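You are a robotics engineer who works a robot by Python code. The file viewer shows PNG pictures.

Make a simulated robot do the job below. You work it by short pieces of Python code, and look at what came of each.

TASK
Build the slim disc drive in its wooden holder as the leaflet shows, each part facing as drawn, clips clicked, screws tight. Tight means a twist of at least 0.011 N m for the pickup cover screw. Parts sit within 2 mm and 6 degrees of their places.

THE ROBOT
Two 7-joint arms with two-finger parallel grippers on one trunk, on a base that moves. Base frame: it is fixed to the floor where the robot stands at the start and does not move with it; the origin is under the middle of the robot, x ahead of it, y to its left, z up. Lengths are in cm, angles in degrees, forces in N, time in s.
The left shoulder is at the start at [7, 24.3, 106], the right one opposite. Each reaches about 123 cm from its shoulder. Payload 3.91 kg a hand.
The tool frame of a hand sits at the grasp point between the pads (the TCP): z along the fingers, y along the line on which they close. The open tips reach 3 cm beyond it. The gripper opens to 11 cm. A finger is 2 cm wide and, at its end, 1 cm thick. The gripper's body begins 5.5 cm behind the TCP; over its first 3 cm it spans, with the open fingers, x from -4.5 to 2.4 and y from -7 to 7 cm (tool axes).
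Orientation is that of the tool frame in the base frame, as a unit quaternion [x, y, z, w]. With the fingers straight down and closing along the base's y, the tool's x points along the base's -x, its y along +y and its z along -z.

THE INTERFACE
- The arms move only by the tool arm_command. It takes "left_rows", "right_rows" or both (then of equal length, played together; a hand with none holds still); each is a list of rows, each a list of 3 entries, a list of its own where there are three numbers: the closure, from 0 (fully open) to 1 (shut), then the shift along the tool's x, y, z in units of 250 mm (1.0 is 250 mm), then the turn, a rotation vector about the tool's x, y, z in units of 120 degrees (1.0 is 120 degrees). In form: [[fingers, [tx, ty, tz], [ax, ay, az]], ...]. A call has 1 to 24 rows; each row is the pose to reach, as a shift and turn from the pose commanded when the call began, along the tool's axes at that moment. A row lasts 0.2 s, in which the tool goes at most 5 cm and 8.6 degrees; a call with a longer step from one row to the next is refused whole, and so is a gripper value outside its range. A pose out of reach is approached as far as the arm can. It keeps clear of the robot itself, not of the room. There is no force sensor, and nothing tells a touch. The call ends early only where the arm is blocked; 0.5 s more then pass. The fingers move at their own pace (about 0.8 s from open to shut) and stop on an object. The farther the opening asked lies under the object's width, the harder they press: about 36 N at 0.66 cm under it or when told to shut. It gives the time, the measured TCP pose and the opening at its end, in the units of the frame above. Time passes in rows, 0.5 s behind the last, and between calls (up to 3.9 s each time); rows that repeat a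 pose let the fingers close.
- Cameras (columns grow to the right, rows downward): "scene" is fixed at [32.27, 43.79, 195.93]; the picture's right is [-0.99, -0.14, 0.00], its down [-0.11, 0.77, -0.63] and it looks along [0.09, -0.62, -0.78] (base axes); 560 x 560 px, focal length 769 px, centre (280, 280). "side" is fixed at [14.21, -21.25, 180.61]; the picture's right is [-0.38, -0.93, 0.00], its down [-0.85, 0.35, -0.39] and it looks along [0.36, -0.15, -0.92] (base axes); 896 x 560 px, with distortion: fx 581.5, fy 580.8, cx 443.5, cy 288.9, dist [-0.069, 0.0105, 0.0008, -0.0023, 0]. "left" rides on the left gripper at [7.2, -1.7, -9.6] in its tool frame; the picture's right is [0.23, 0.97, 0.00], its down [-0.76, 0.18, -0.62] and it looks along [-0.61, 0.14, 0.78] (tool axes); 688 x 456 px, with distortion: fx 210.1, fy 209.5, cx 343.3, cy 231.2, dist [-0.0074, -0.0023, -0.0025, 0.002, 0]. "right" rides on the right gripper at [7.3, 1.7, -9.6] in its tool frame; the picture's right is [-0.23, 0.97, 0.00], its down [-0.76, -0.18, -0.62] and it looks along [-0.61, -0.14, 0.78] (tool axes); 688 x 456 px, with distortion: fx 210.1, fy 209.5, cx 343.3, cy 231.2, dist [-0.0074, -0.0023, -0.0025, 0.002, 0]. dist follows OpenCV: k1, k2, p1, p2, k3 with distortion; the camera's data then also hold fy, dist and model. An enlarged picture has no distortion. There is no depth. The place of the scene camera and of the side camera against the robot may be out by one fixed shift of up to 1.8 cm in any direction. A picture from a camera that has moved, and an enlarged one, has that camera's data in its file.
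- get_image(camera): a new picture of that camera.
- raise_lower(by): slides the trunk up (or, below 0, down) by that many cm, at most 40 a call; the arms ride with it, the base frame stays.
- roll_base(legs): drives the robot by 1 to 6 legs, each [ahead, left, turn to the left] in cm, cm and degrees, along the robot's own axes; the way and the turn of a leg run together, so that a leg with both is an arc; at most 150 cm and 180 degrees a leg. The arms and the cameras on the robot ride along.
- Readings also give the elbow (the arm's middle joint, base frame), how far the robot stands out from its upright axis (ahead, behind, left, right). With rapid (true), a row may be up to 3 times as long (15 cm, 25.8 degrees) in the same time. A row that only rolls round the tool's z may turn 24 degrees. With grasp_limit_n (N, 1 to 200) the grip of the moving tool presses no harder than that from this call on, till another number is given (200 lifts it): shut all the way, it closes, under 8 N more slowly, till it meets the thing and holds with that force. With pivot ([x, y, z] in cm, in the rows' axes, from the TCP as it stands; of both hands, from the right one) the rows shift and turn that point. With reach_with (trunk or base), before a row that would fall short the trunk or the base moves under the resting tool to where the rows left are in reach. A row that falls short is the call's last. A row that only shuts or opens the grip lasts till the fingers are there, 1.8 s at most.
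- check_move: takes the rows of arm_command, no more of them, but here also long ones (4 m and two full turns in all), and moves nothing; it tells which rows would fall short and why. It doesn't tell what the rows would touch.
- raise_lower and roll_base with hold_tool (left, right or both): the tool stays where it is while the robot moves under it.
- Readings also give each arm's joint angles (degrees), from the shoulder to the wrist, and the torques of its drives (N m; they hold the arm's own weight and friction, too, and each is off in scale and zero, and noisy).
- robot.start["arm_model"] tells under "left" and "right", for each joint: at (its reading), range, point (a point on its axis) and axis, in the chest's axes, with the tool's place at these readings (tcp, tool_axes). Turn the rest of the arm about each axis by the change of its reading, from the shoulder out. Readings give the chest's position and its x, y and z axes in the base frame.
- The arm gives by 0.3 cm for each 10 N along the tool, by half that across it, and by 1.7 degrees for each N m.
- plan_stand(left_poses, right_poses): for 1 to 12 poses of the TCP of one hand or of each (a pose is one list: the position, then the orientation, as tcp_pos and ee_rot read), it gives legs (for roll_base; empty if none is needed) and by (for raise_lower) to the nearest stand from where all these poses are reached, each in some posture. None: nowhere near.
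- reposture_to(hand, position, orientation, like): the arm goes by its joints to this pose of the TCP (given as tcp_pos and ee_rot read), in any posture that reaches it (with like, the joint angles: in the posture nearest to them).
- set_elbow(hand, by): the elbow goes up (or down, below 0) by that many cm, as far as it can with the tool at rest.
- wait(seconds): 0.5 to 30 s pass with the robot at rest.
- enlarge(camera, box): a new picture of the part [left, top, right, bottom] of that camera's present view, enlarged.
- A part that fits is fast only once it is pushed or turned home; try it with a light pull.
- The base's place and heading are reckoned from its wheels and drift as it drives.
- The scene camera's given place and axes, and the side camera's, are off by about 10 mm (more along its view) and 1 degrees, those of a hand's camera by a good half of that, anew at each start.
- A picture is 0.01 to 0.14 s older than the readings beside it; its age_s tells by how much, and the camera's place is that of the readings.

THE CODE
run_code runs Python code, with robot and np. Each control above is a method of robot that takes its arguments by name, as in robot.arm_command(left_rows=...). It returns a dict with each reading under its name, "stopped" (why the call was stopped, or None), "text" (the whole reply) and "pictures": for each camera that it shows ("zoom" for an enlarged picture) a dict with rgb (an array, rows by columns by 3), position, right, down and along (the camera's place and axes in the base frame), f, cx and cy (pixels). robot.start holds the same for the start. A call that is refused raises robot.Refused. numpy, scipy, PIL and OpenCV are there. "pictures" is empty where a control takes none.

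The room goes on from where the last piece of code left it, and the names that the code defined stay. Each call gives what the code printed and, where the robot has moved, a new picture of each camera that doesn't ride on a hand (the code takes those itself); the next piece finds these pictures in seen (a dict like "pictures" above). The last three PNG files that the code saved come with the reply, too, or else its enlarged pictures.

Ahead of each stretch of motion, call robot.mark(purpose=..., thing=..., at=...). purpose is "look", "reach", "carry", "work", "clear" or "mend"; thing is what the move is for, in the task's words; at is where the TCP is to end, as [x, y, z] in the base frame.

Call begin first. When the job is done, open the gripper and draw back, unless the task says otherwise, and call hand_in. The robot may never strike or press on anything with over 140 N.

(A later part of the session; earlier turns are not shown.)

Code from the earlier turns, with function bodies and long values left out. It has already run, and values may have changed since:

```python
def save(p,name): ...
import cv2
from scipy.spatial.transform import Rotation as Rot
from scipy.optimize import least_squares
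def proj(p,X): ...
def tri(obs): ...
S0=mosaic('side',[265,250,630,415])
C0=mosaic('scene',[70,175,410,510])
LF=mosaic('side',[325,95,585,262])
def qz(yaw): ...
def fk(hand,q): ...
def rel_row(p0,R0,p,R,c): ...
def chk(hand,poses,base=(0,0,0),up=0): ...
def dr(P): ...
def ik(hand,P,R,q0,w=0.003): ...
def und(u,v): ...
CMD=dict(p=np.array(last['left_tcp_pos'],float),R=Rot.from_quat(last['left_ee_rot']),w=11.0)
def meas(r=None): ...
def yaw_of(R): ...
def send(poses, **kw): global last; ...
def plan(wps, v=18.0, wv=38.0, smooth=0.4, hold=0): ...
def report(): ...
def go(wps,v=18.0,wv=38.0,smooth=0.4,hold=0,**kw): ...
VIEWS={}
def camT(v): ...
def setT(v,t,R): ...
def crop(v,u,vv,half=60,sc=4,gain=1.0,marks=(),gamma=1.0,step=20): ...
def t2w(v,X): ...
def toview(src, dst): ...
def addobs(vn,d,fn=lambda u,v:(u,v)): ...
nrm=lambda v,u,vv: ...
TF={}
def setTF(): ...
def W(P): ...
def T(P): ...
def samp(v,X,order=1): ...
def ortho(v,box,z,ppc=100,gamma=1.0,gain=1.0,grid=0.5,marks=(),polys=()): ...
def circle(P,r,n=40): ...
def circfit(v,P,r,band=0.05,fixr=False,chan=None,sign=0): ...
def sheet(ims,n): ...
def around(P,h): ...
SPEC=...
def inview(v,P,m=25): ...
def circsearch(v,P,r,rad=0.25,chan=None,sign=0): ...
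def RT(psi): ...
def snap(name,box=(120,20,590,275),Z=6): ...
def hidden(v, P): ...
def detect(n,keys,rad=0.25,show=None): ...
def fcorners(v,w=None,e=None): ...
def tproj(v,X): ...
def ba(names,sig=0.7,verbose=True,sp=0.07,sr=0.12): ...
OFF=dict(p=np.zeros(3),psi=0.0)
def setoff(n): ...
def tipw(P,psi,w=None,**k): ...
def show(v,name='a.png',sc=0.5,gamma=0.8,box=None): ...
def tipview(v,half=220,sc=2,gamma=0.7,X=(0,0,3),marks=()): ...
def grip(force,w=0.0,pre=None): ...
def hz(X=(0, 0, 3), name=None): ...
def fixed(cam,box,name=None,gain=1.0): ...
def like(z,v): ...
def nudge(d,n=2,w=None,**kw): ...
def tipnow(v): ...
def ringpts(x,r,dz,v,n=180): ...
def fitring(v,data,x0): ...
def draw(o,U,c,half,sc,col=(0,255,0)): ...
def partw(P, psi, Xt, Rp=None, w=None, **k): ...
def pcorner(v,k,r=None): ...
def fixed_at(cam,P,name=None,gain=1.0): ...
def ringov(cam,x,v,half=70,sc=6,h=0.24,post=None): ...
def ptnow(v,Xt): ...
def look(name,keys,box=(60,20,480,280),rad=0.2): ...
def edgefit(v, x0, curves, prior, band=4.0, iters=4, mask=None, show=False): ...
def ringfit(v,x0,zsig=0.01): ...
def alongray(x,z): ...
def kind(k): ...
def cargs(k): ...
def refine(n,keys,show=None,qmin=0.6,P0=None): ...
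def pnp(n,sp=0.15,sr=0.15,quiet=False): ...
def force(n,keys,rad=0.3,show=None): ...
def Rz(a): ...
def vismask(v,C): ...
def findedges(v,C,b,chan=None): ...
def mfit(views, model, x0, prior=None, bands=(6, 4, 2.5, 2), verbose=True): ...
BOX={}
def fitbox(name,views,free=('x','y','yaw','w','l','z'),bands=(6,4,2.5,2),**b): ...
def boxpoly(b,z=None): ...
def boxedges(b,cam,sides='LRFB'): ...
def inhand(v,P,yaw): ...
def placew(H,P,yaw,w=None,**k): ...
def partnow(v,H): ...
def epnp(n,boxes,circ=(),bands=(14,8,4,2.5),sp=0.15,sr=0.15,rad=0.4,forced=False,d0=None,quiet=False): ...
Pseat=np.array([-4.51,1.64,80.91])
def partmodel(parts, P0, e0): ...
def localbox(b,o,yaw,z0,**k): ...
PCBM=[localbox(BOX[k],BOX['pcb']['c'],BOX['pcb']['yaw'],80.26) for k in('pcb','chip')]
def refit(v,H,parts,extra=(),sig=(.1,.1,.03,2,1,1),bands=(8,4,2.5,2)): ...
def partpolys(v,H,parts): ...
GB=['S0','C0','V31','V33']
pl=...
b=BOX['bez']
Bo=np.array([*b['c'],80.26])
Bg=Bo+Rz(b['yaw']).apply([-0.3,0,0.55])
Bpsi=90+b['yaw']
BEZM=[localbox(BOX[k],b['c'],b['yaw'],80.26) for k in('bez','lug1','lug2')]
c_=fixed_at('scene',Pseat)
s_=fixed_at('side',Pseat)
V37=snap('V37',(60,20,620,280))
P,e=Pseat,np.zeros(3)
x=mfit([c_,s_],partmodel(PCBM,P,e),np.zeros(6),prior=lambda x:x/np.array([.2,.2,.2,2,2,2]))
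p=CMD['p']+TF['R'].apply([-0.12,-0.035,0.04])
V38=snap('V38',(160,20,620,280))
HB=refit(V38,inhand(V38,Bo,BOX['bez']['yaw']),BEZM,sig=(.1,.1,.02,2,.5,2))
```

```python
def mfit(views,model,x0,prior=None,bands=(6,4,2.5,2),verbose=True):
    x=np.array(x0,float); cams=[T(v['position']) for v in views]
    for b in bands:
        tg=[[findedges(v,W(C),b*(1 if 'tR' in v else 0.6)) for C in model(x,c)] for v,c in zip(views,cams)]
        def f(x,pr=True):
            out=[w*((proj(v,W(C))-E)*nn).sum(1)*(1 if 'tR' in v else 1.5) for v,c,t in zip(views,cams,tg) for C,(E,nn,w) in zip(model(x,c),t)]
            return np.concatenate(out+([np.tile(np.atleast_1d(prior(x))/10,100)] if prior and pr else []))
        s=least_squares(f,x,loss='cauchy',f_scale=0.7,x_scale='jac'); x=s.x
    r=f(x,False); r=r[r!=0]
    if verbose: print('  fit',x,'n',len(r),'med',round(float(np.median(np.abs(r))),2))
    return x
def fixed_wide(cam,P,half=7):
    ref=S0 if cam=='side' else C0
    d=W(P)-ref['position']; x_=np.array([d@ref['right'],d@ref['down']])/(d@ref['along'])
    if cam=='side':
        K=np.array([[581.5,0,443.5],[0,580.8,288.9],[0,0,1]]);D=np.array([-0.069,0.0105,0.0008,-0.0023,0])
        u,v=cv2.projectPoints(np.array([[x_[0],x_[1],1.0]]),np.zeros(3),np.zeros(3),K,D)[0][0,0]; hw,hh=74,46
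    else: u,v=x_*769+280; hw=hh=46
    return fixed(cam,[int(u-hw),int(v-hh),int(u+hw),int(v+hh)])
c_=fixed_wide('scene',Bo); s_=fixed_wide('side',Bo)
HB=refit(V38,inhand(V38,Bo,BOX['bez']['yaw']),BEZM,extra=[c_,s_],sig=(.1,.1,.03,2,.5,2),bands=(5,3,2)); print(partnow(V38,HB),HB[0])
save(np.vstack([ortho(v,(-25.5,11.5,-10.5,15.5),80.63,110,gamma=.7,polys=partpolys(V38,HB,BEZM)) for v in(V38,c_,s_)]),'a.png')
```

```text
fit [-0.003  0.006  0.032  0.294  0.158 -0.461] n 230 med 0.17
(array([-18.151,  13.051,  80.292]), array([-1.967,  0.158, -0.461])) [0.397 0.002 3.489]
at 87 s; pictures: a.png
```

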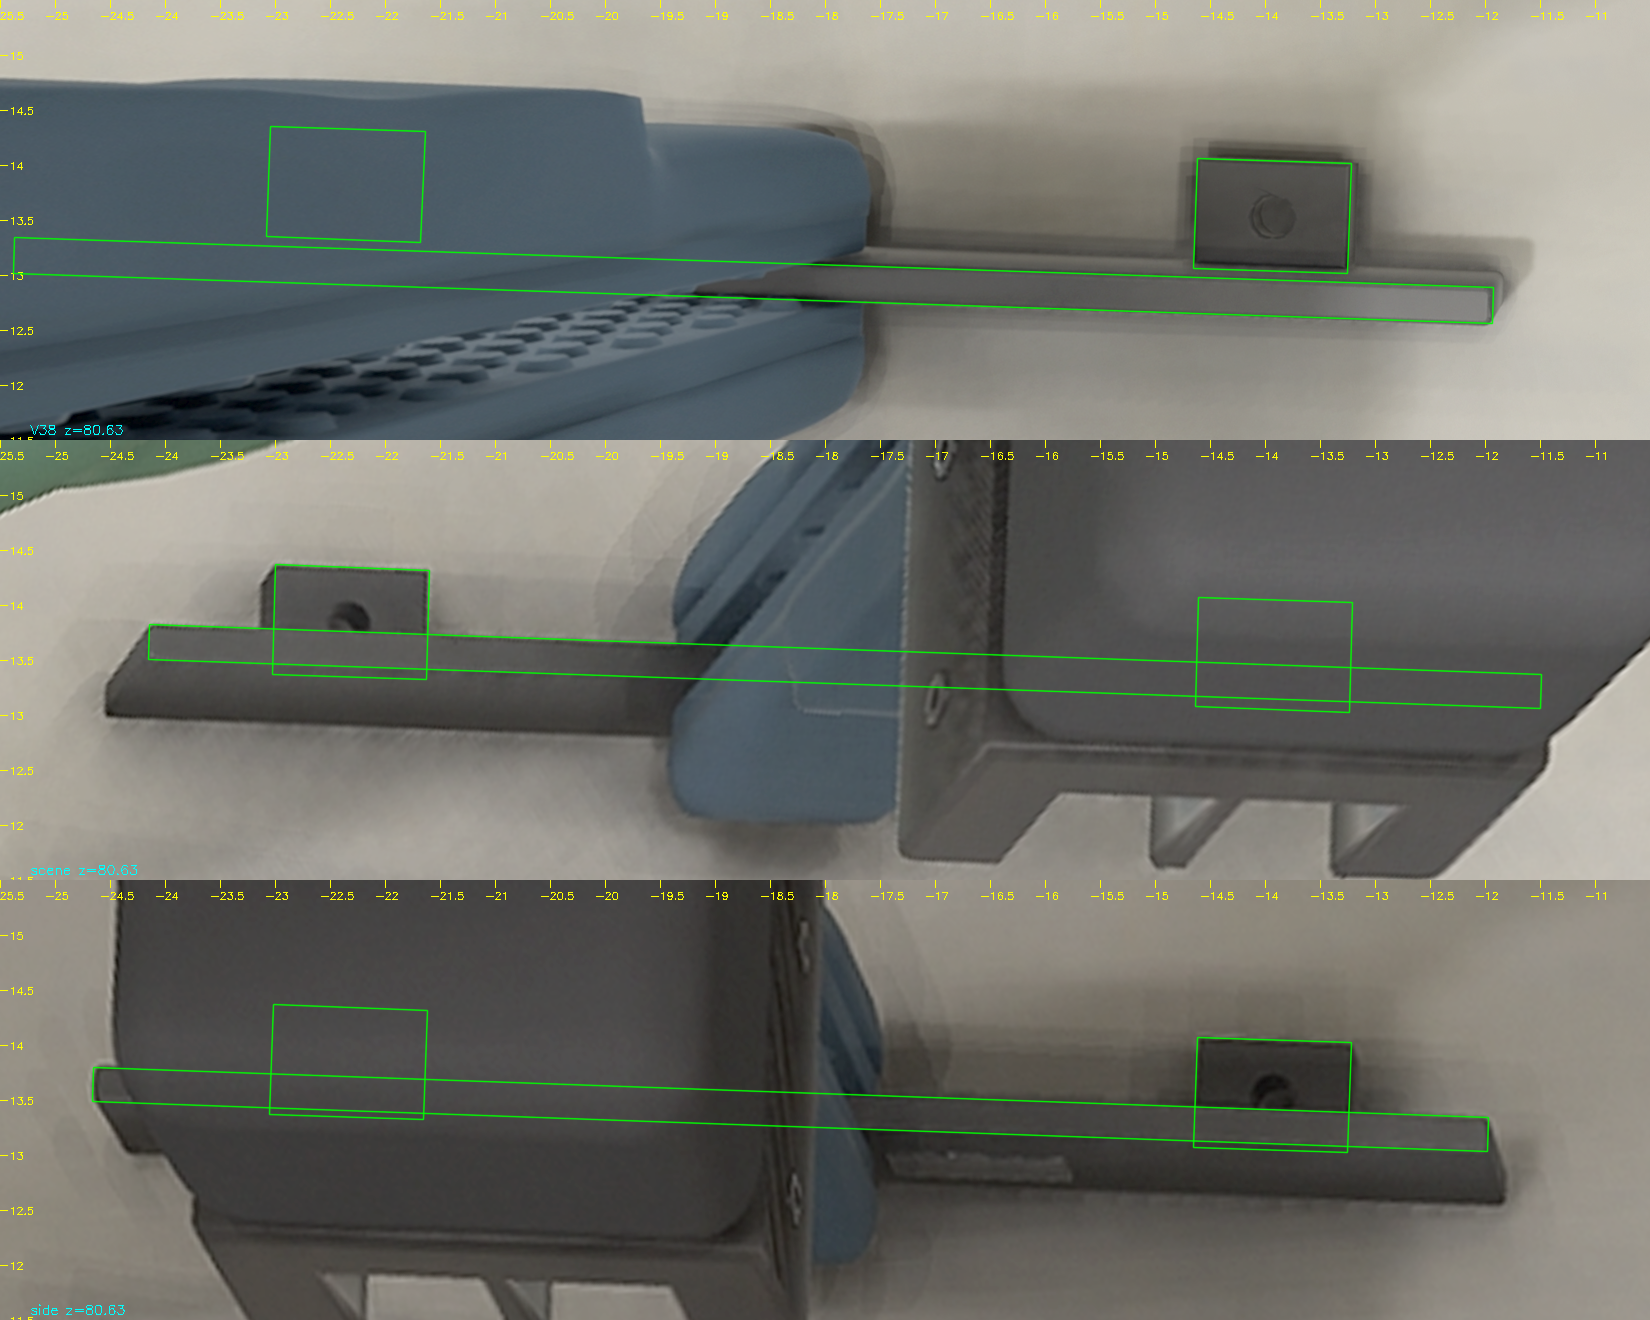

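```python
Bseat=np.array([0,-5.93,80.91]); OFF['p']=np.array([-0.18,-0.19,0.05]); OFF['psi']=0.03
robot.mark(purpose='carry',thing='front bezel onto its pins',at=list(W([-0.4,-5.93,84.4])))
go([dict(p=CMD['p']+[0,0,1.8],v=6),placew(HB,[-16.5,11.3,83.2],-1.8),placew(HB,Bseat+[-0.4,0.3,2.3],0,v=18),placew(HB,Bseat+[0,0,1.5],0,v=6),placew(HB,Bseat+[0,0,0.75],0,v=3)])
```

```text
t 89.7 tcp [ 38.51 -29.2   85.23] yaw 64.17 w 0.23 | meas-cmd [-0.023  0.07   0.134] rot [-0.084 -0.138 -0.317] | elbow [64.29, 14.04, 102.43] q [68.8, 14.1, -93.1, 121.9, -112.9, 93.4, 10.2] tq [50.14, -3.48, 26.0, 10.93, -0.3, 0.23, -0.38]
at 90 s; pictures: scene, side
```

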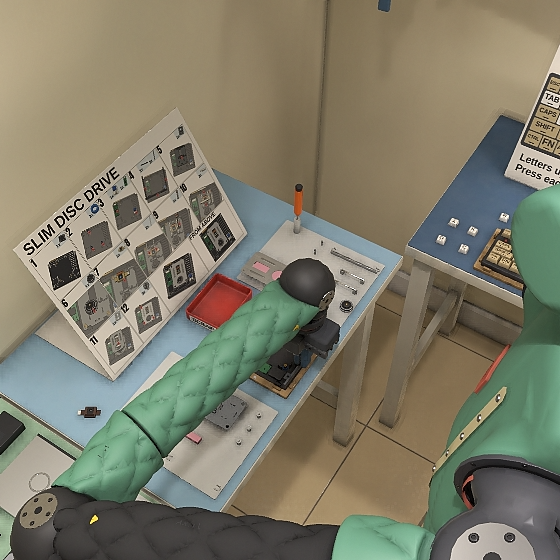

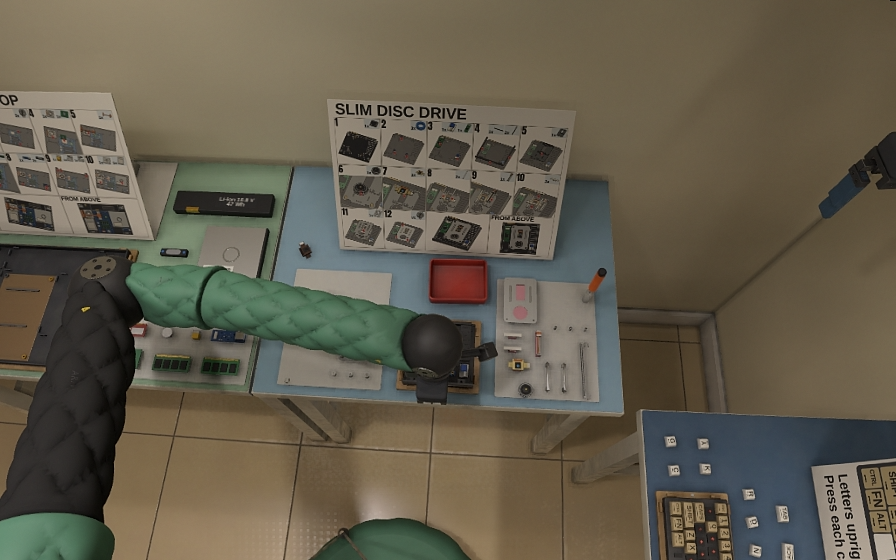

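```python
BOX['pcbS']=dict(BOX['pcb'],c=[-4.49,1.64],yaw=0,z=81.04,t=0,m=0.7); BOX['chipS']=dict(BOX['chip'],c=[-4.5,0.84],yaw=0,z=81.18)
V39=snap('V39',(60,20,620,280)); epnp('V39',['base','gold'],['p1','p2','p3'],forced=True)
print('carried',partnow(V39,HB)[0]-Bseat,partnow(V39,HB)[1])
c_=fixed_wide('scene',Bseat); s_=fixed_wide('side',Bseat)
HB2=refit(V39,HB,BEZM,sig=(.05,.05,.02,.5,.3,1),bands=(4,2.5,2)); P,e=partnow(V39,HB2); print('bezel',P-Bseat,e)
R_=Rot.from_euler('zyx',e,degrees=True); holes=[P+R_.apply([sx*4.2,0.633,0.37]) for sx in(-1,1)]
pl=partpolys(V39,HB2,BEZM)+[circle(h,.18) for h in holes]
save(np.vstack([ortho(v,(-7.5,-7.5,7.5,-3.5),81.41,110,gamma=.6,polys=pl,marks=[[-4.2,-5.3,81.41],[4.2,-5.3,81.41]]) for v in(V39,c_,s_)]),'a.png')
```

```text
V39 {'base': [0.2, 0.1, 0.2], 'gold': [0.1, 0.1, 0.0, 0.5], 'p1': 0.3, 'p2': 0.2, 'p3': 0.1} sd 0.01
  tip [-0.428 -5.908 82.081] psi 89.49 axis [0.307 0.632] tip-cmdtip [-0.207 -0.168 -0.015] true-read [-0.152 -0.128 -0.149] [ 0.035 -0.075  0.044]
carried [-0.028  0.022  0.685] [-0.303  0.047  0.213]
  fit [-0.002  0.021 -0.009 -0.074 -0.145  0.863] n 48 med 0.25
bezel [-0.03   0.043  0.676] [-0.377 -0.098  1.076]
at 90 s; pictures: a.png
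```

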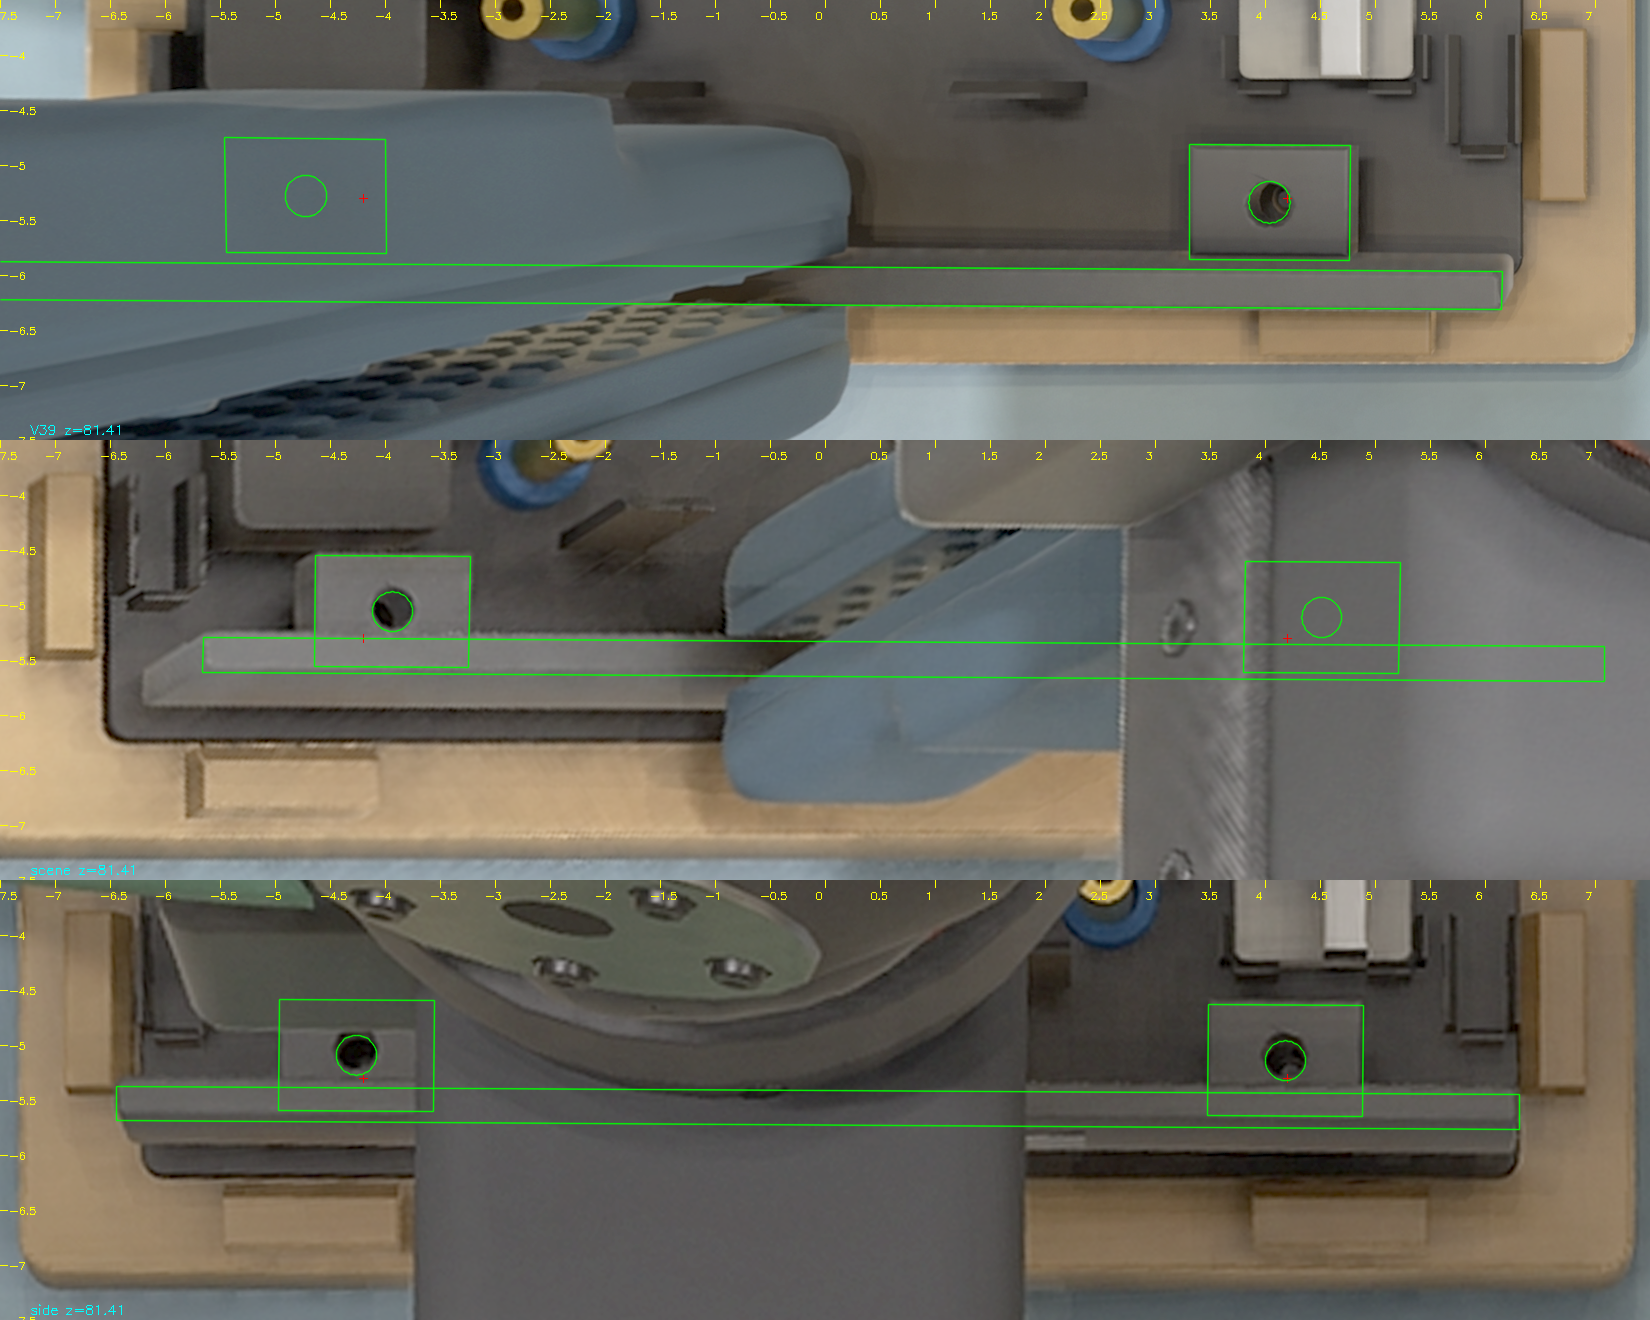

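```python
import inspect
print(SPEC)
print(LF['rgb'].shape)
im=LF['rgb']; save(im,'a.png')
v=VIEWS['V39']; show(v,'b.png',0.45)
print(partnow(v,HB),partnow(v,HB2))
```

```text
{'d': (0.1, 0.035), 'w': (0.28, 0.06), 'p': (0.258, 0.05), 'fh': (0.29, 0.05), 'ch': (0.13, 0.05), 'r': (0.28, 0.04), 'cc': (1.33, 0.08), 'sp': (0.14, 0.04)}
(1011, 1570, 3)
(array([-0.028, -5.908, 81.595]), array([-0.303,  0.047,  0.213])) (array([-0.03 , -5.887, 81.586]), array([-0.377, -0.098,  1.076]))
at 90 s; pictures: a.png, b.png
```

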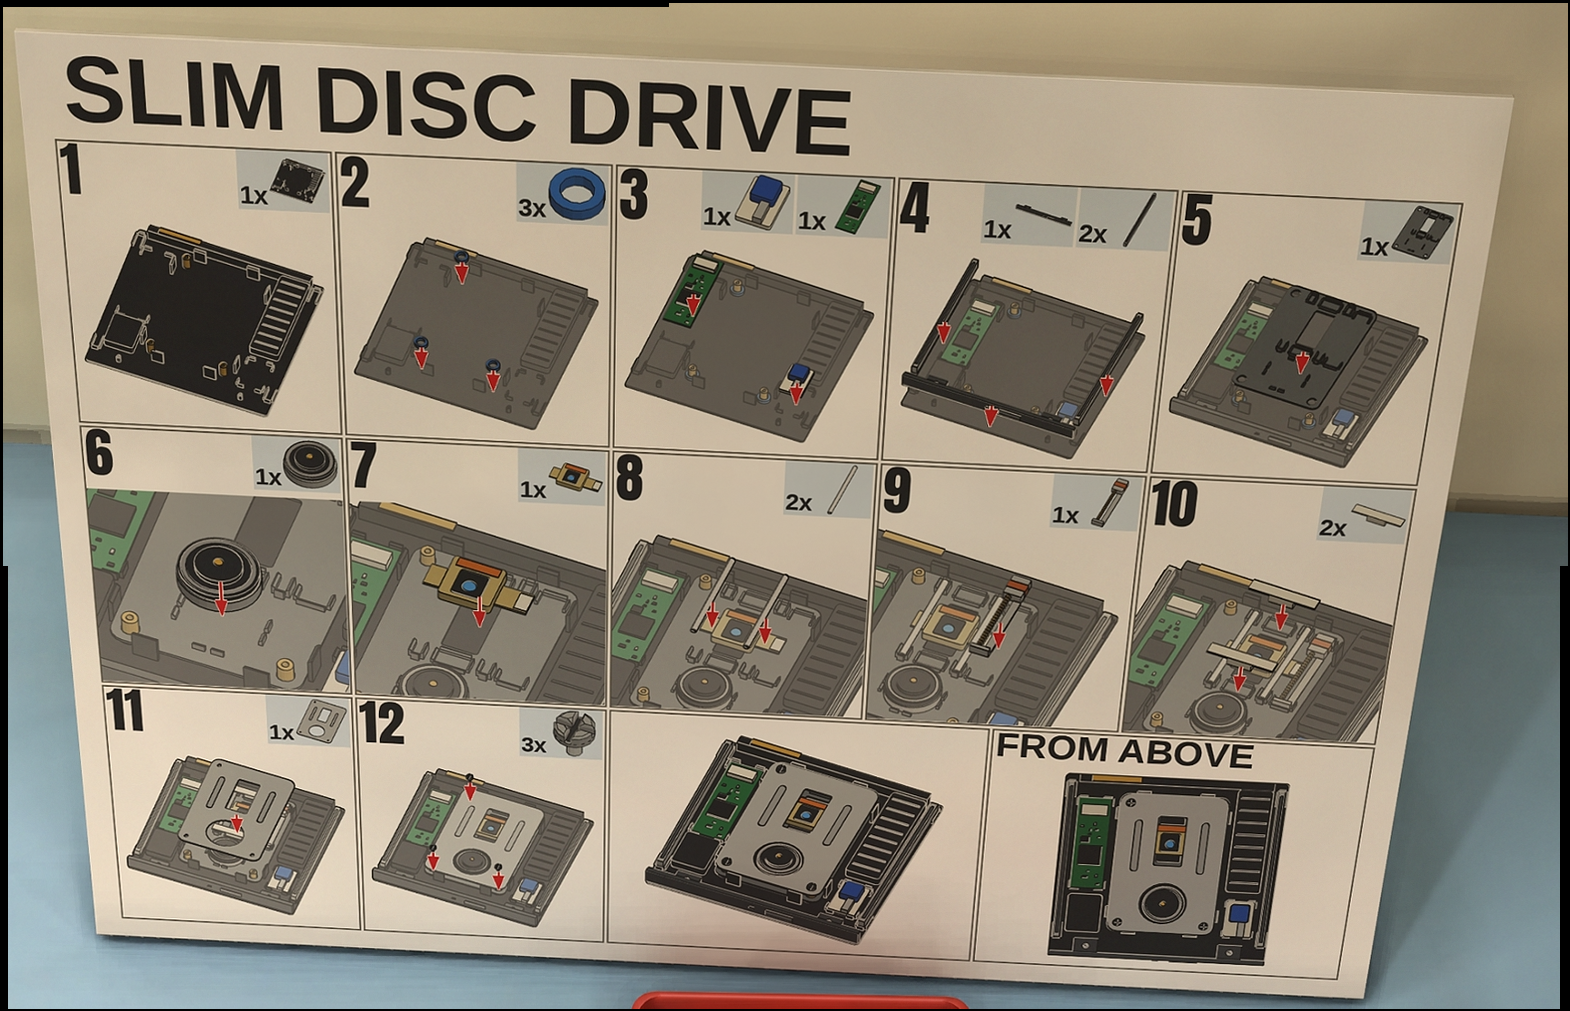

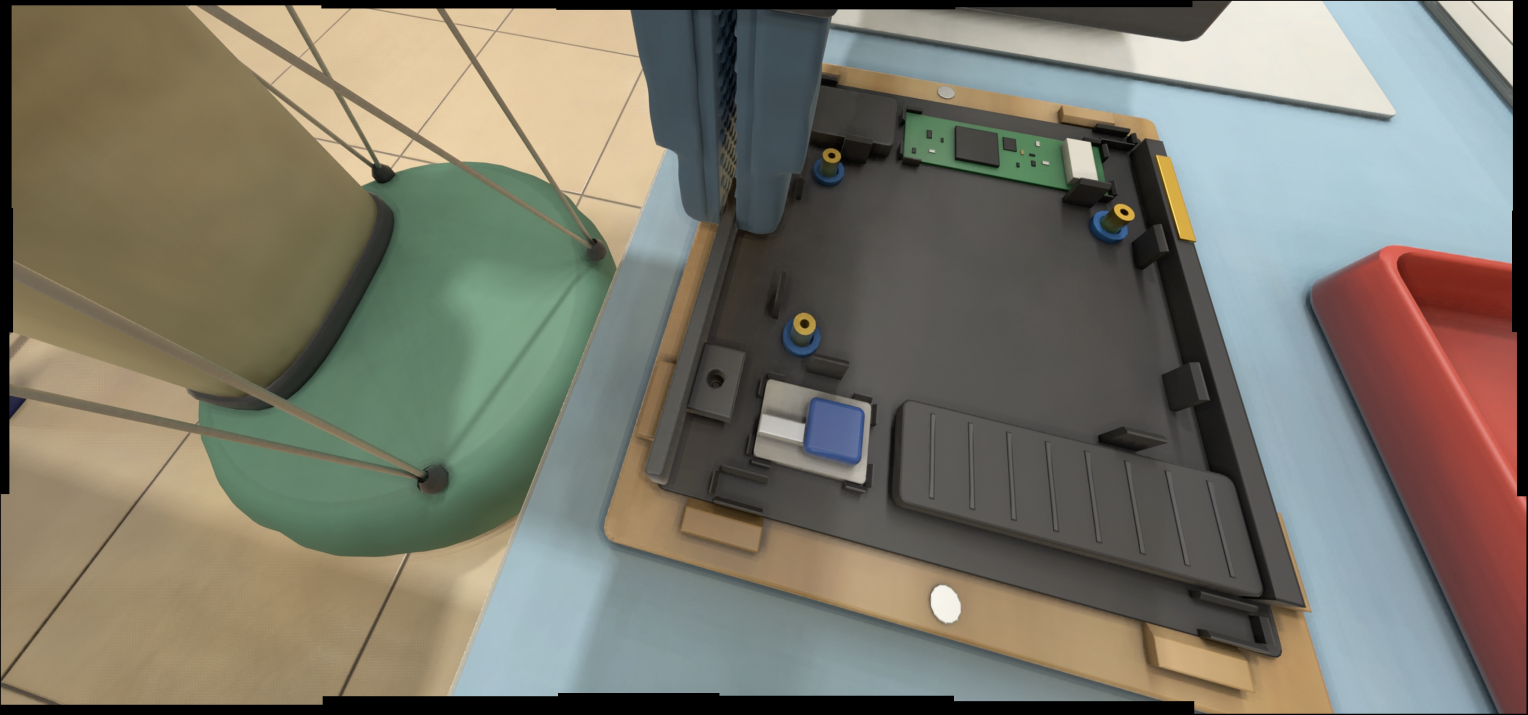

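```python
robot.mark(purpose='carry',thing='front bezel onto its pins',at=list(map(float,W([0.4,-5.93,84.45]))))
p0,R0=CMD['p'].copy(),CMD['R']
R1=Rz(0.3)*R0
p1=p0+TF['R'].apply([0.025,-0.025,-0.1]); p2=p0+TF['R'].apply([0.025,-0.025,-0.63])
send([(p1,R1,0.0),((p1+p2)/2,R1,0.0),(p2,R1,0.0),(p2,R1,0.0)]); report()
v=snap('V40',(60,20,620,280)); epnp('V40',['base','gold'],['p1','p2','p3'],forced=True)
H3=refit(v,HB2,BEZM); print(partnow(v,HB2),partnow(v,H3))
save(sheet([ortho(v,(2.5,-7,7,-4),81.28,200,0.6,marks=[(4.2,-5.3,81.41)]),ortho(v,(-7,-7,-2.5,-4),81.28,200,0.6,marks=[(-4.2,-5.3,81.41)])],2),'a.png')
```

```text
t 90.6 tcp [ 38.59 -29.18  84.65] yaw 64.68 w 0.23 | meas-cmd [0.09  0.102 0.184] rot [ 0.012 -0.074 -0.107] | elbow [64.24, 14.31, 102.33] q [68.5, 14.1, -93.4, 121.6, -113.3, 93.2, 10.5] tq [48.62, -3.93, 25.11, 11.92, -0.33, 0.3, -0.55]
V40 {'base': [0.2, 0.1, 0.7], 'gold': [0.1, 0.1, 0.1, 0.4], 'p1': 0.3, 'p2': 0.4, 'p3': 0.1} sd 0.009
  tip [-0.404 -5.91  81.508] psi 90.03 axis [0.217 0.487] tip-cmdtip [-0.208 -0.145  0.041] true-read [-0.071 -0.186 -0.143] [ 0.079 -0.041  0.079]
  fit [-0.044 -0.046 -0.024 -0.18   0.618 -2.293] n 59 med 0.38
(array([-0.007, -5.886, 81.011]), array([ 0.166, -0.004,  0.93 ])) (array([-0.051, -5.933, 80.987]), array([-0.014,  0.613, -1.364]))
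at 91 s; pictures: scene, side, a.png
```

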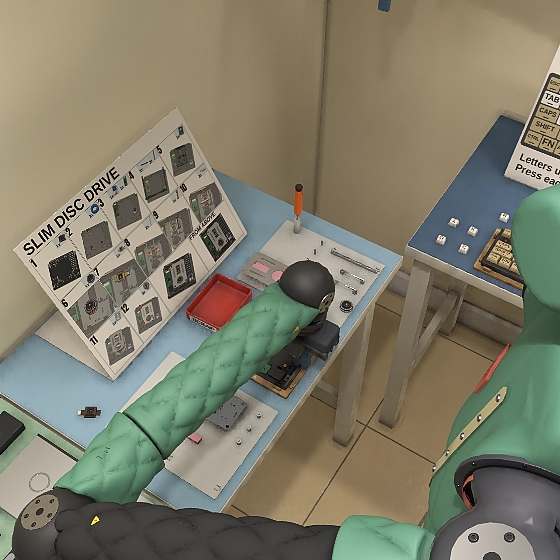

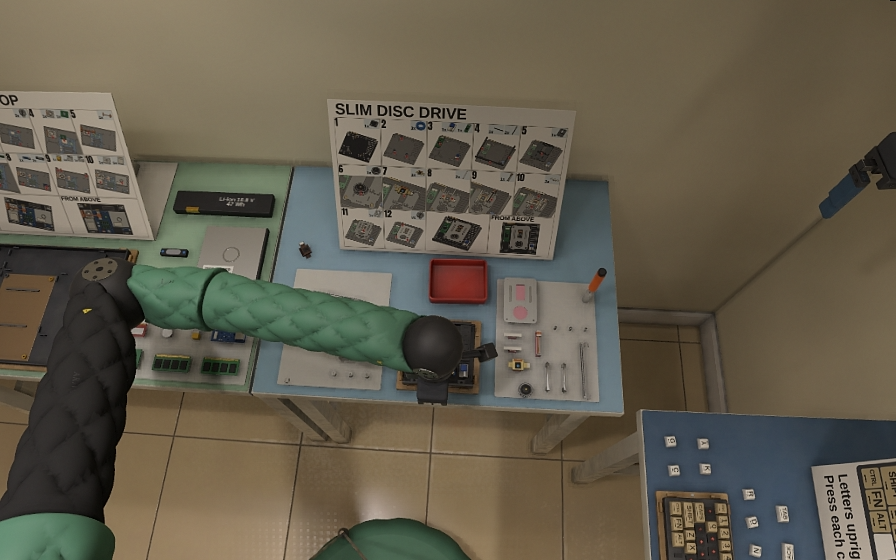

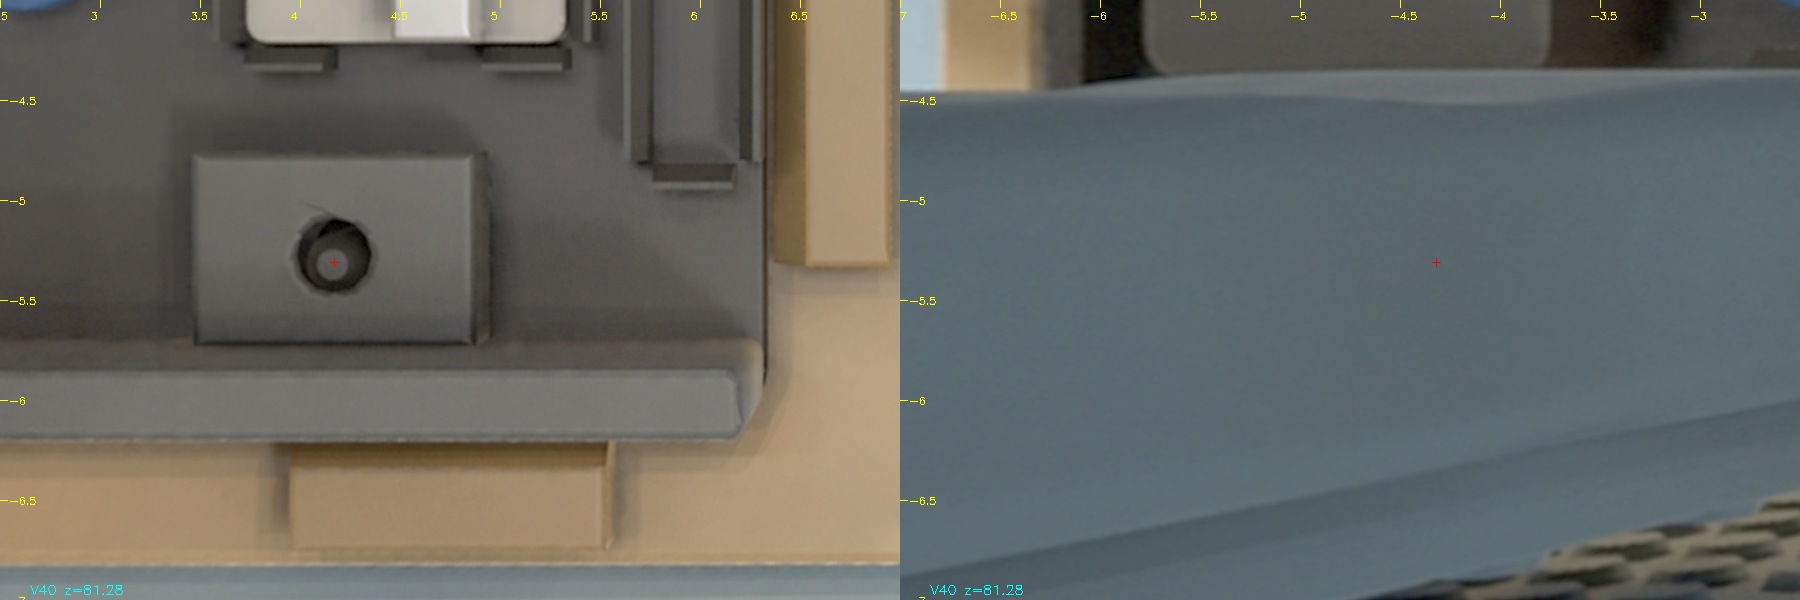

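```python
robot.mark(purpose='work',thing='press the front bezel home',at=list(map(float,CMD['p']-[0,0,0.1])))
pB=CMD['p'].copy()
nudge([0,0,-0.55],4)
v=snap('V41',(60,20,620,280)); epnp('V41',['base','gold'],['p1','p2','p3'],forced=True)
H4=refit(v,HB2,BEZM); print(partnow(v,HB2),partnow(v,H4))
save(sheet([ortho(VIEWS[n],(2.5,-7,7,-4),81.28,200,0.6,marks=[(4.2,-5.3,81.41)]) for n in('V40','V41')],2),'a.png')
```

```text
t 91.5 tcp [ 38.49 -29.12  84.48] yaw 64.68 w 0.23 | meas-cmd [-0.01   0.162  0.564] rot [ 0.074 -0.171 -0.106] | elbow [63.96, 14.09, 102.12] q [68.4, 14.1, -93.6, 121.5, -113.3, 93.2, 10.4] tq [43.46, -1.84, 19.43, 8.25, -0.58, 0.17, -0.58]
V41 {'base': [0.3, 0.1, 0.6], 'gold': [0.1, 0.2, 0.2, 0.4], 'p1': 0.3, 'p2': 0.3, 'p3': 0.1} sd 0.009
  tip [-0.394 -5.943 81.417] psi 89.98 axis [0.068 0.548] tip-cmdtip [-0.199 -0.178  0.501] true-read [-0.042 -0.107 -0.063] [ 0.127 -0.063  0.024]
  fit [-0.05  -0.046 -0.024 -0.222  0.972 -2.368] n 57 med 0.25
(array([ 0.001, -5.92 , 80.92 ]), array([0.109, 0.144, 0.991])) (array([-0.049, -5.965, 80.896]), array([-0.112,  1.116, -1.377]))
at 92 s; pictures: scene, side, a.png
```

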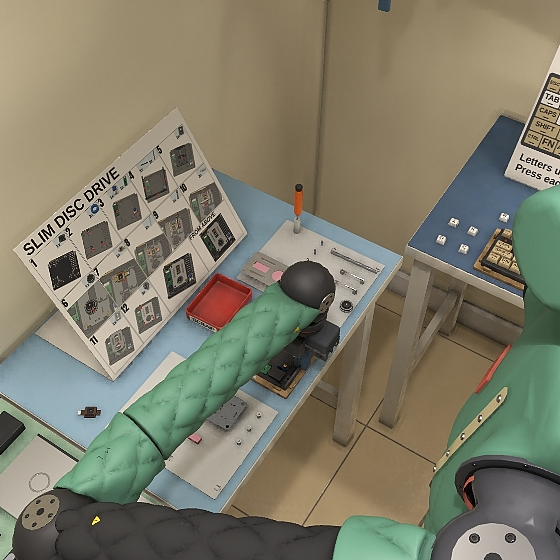

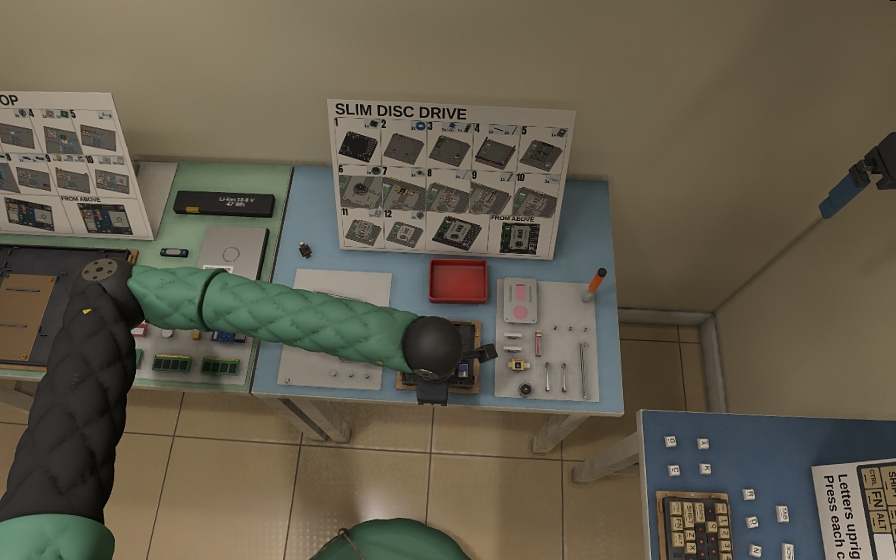

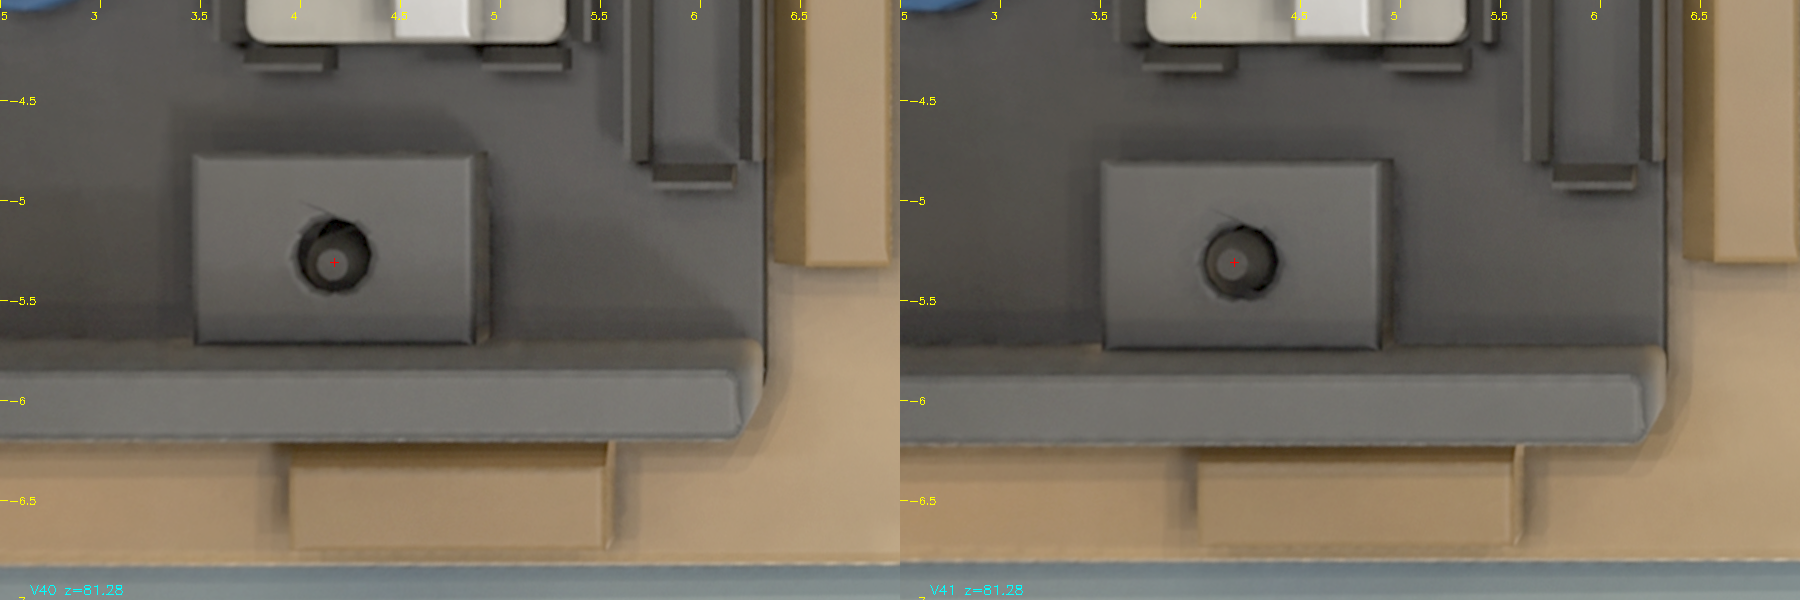

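```python
robot.mark(purpose='work',thing='light pull on the front bezel',at=list(map(float,CMD['p']+[0,0,0.6])))
nudge([0,0,0.62],3)
v=snap('V42',(60,20,620,280)); epnp('V42',['base','gold'],['p1','p2','p3'],forced=True)
H4=refit(v,HB2,BEZM); print(partnow(v,HB2),partnow(v,H4))
save(sheet([ortho(VIEWS[n],(2.5,-7,7,-4),81.28,200,0.6,marks=[(4.2,-5.3,81.41)]) for n in('V41','V42')],2),'a.png')
```

```text
t 92.2 tcp [ 38.47 -29.1   84.54] yaw 64.68 w 0.23 | meas-cmd [-0.03   0.182  0.004] rot [ 0.048  0.084 -0.108] | elbow [64.75, 14.36, 102.34] q [68.5, 14.2, -93.3, 121.6, -113.1, 93.2, 10.4] tq [50.48, -2.78, 26.74, 12.36, -0.84, 0.4, -0.57]
V42 {'base': [0.2, 0.5, 0.4], 'gold': [0.4, 0.0, 0.2, 0.4], 'p1': 0.3, 'p2': 1.7, 'p3': 0.2} sd 0.013
  tip [-0.353 -5.953 81.502] psi 90.09 axis [0.235 0.474] tip-cmdtip [-0.157 -0.188 -0.035] true-read [ 0.    -0.086 -0.039] [ 0.033 -0.179  0.14 ]
  fit [-0.052 -0.043 -0.022 -0.272  1.103 -2.323] n 57 med 0.43
(array([ 0.044, -5.929, 81.005]), array([ 0.227, -0.022,  0.917])) (array([-0.008, -5.972, 80.984]), array([-0.045,  1.081, -1.407]))
at 92 s; pictures: scene, side, a.png
```

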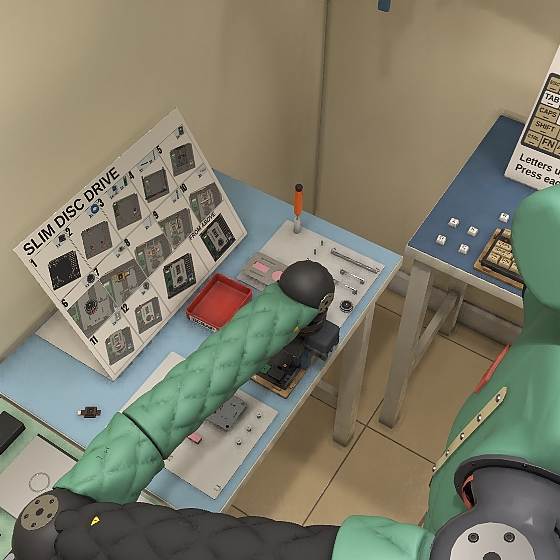

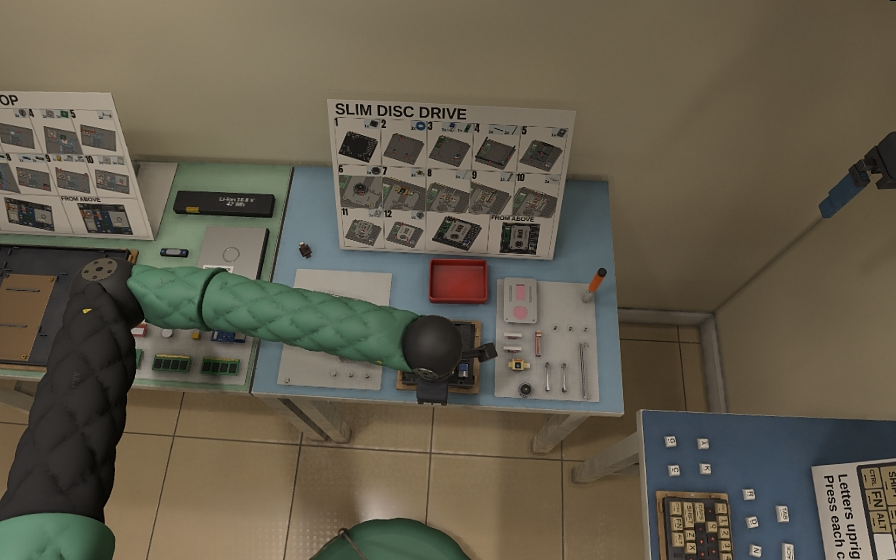

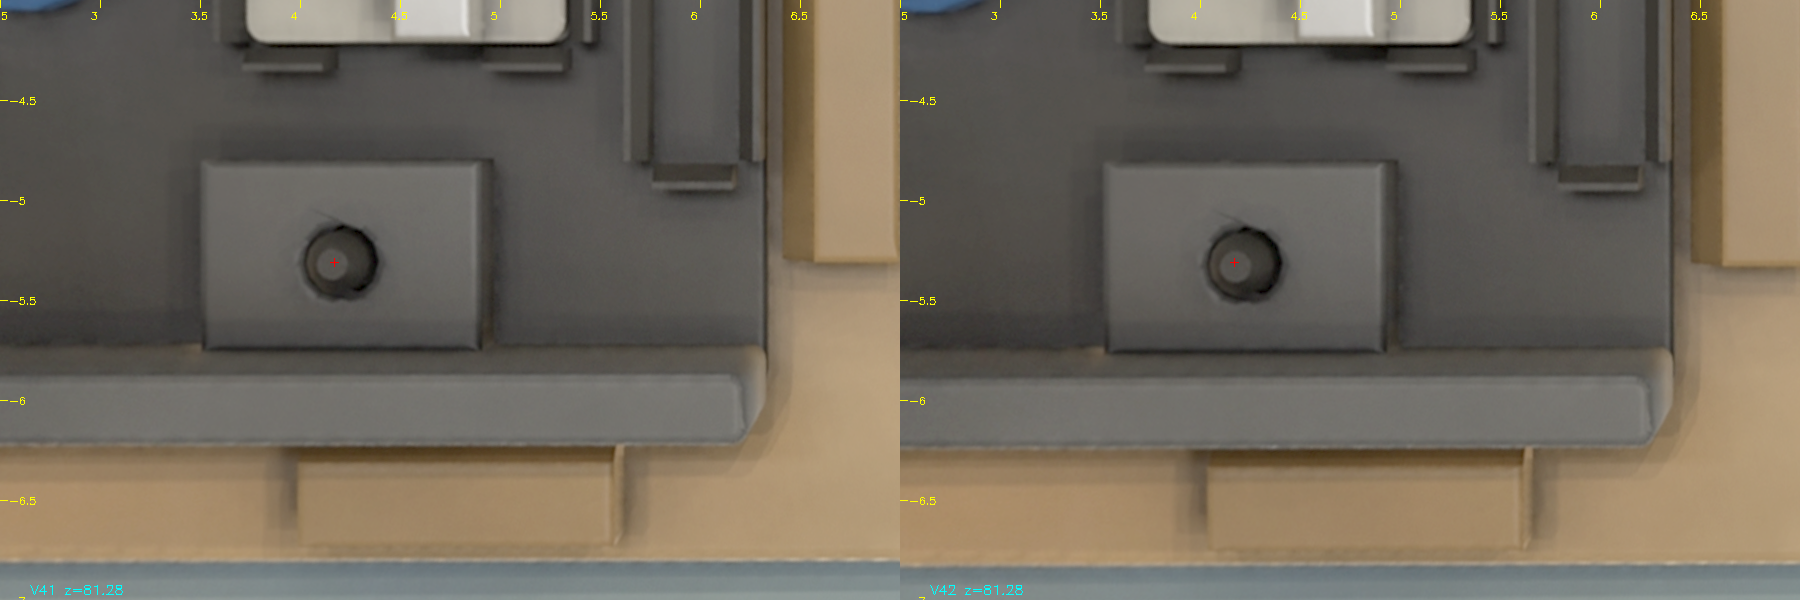

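```python
robot.mark(purpose='clear',thing='front bezel',at=list(map(float,CMD['p']+[0,0,2.0])))
p0,R0=CMD['p'].copy(),CMD['R']
send([(p0+[0,0,-0.1],R0,0.0),(p0+[0,0,-0.1],R0,1.3),(p0+[0,0,-0.1],R0,1.3)])
b=BOX['rail1']; OFF['p']=np.array([-0.19,-0.14,0.05]); OFF['psi']=0.0
tg=tipw([b['c'][0],b['c'][1],81.75],b['yaw'],1.4)
robot.mark(purpose='reach',thing='left side rail',at=list(map(float,tg['p'])))
go([dict(p=p0+[0,0,2.0],v=8),tipw([b['c'][0]+1,b['c'][1]-1,83.3],b['yaw'],1.4),dict(tg,v=6)])
v=snap('V43',(60,20,620,280)); epnp('V43',['pink','frame','matL','rail1'])
show(v,'a.png',0.45)
save(sheet([ortho(v,(-26,8.5,-14,12.5),81.035,130,0.7,polys=[boxpoly(b)])],1),'b.png')
```

```text
t 95.8 tcp [ 61.64 -18.36  84.83] yaw 56.46 w 1.35 | meas-cmd [0.064 0.188 0.13 ] rot [-0.108  0.202  0.144] | elbow [65.42, 32.33, 107.99] q [72.8, 33.6, -90.2, 113.8, -107.2, 86.5, -24.3] tq [52.92, 0.71, 28.92, 10.14, -0.5, 0.22, -0.41]
V43 {'pink': [0.9, 0.6, 0.3, 0.9], 'frame': [0.8, 0.3, 1.1, 1.1], 'matL': [1.1, 1.0, 0.4, 0.3], 'rail1': [0.7, 0.2, 0.1]} sd 0.006
  tip [-20.043  10.44   81.797] psi 81.85 axis [ 0.296 -0.127] tip-cmdtip [-0.27  -0.057  0.097] true-read [-0.089 -0.028 -0.034] [-0.105  0.04   0.118]
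at 96 s; pictures: scene, side, a.png, b.png
```

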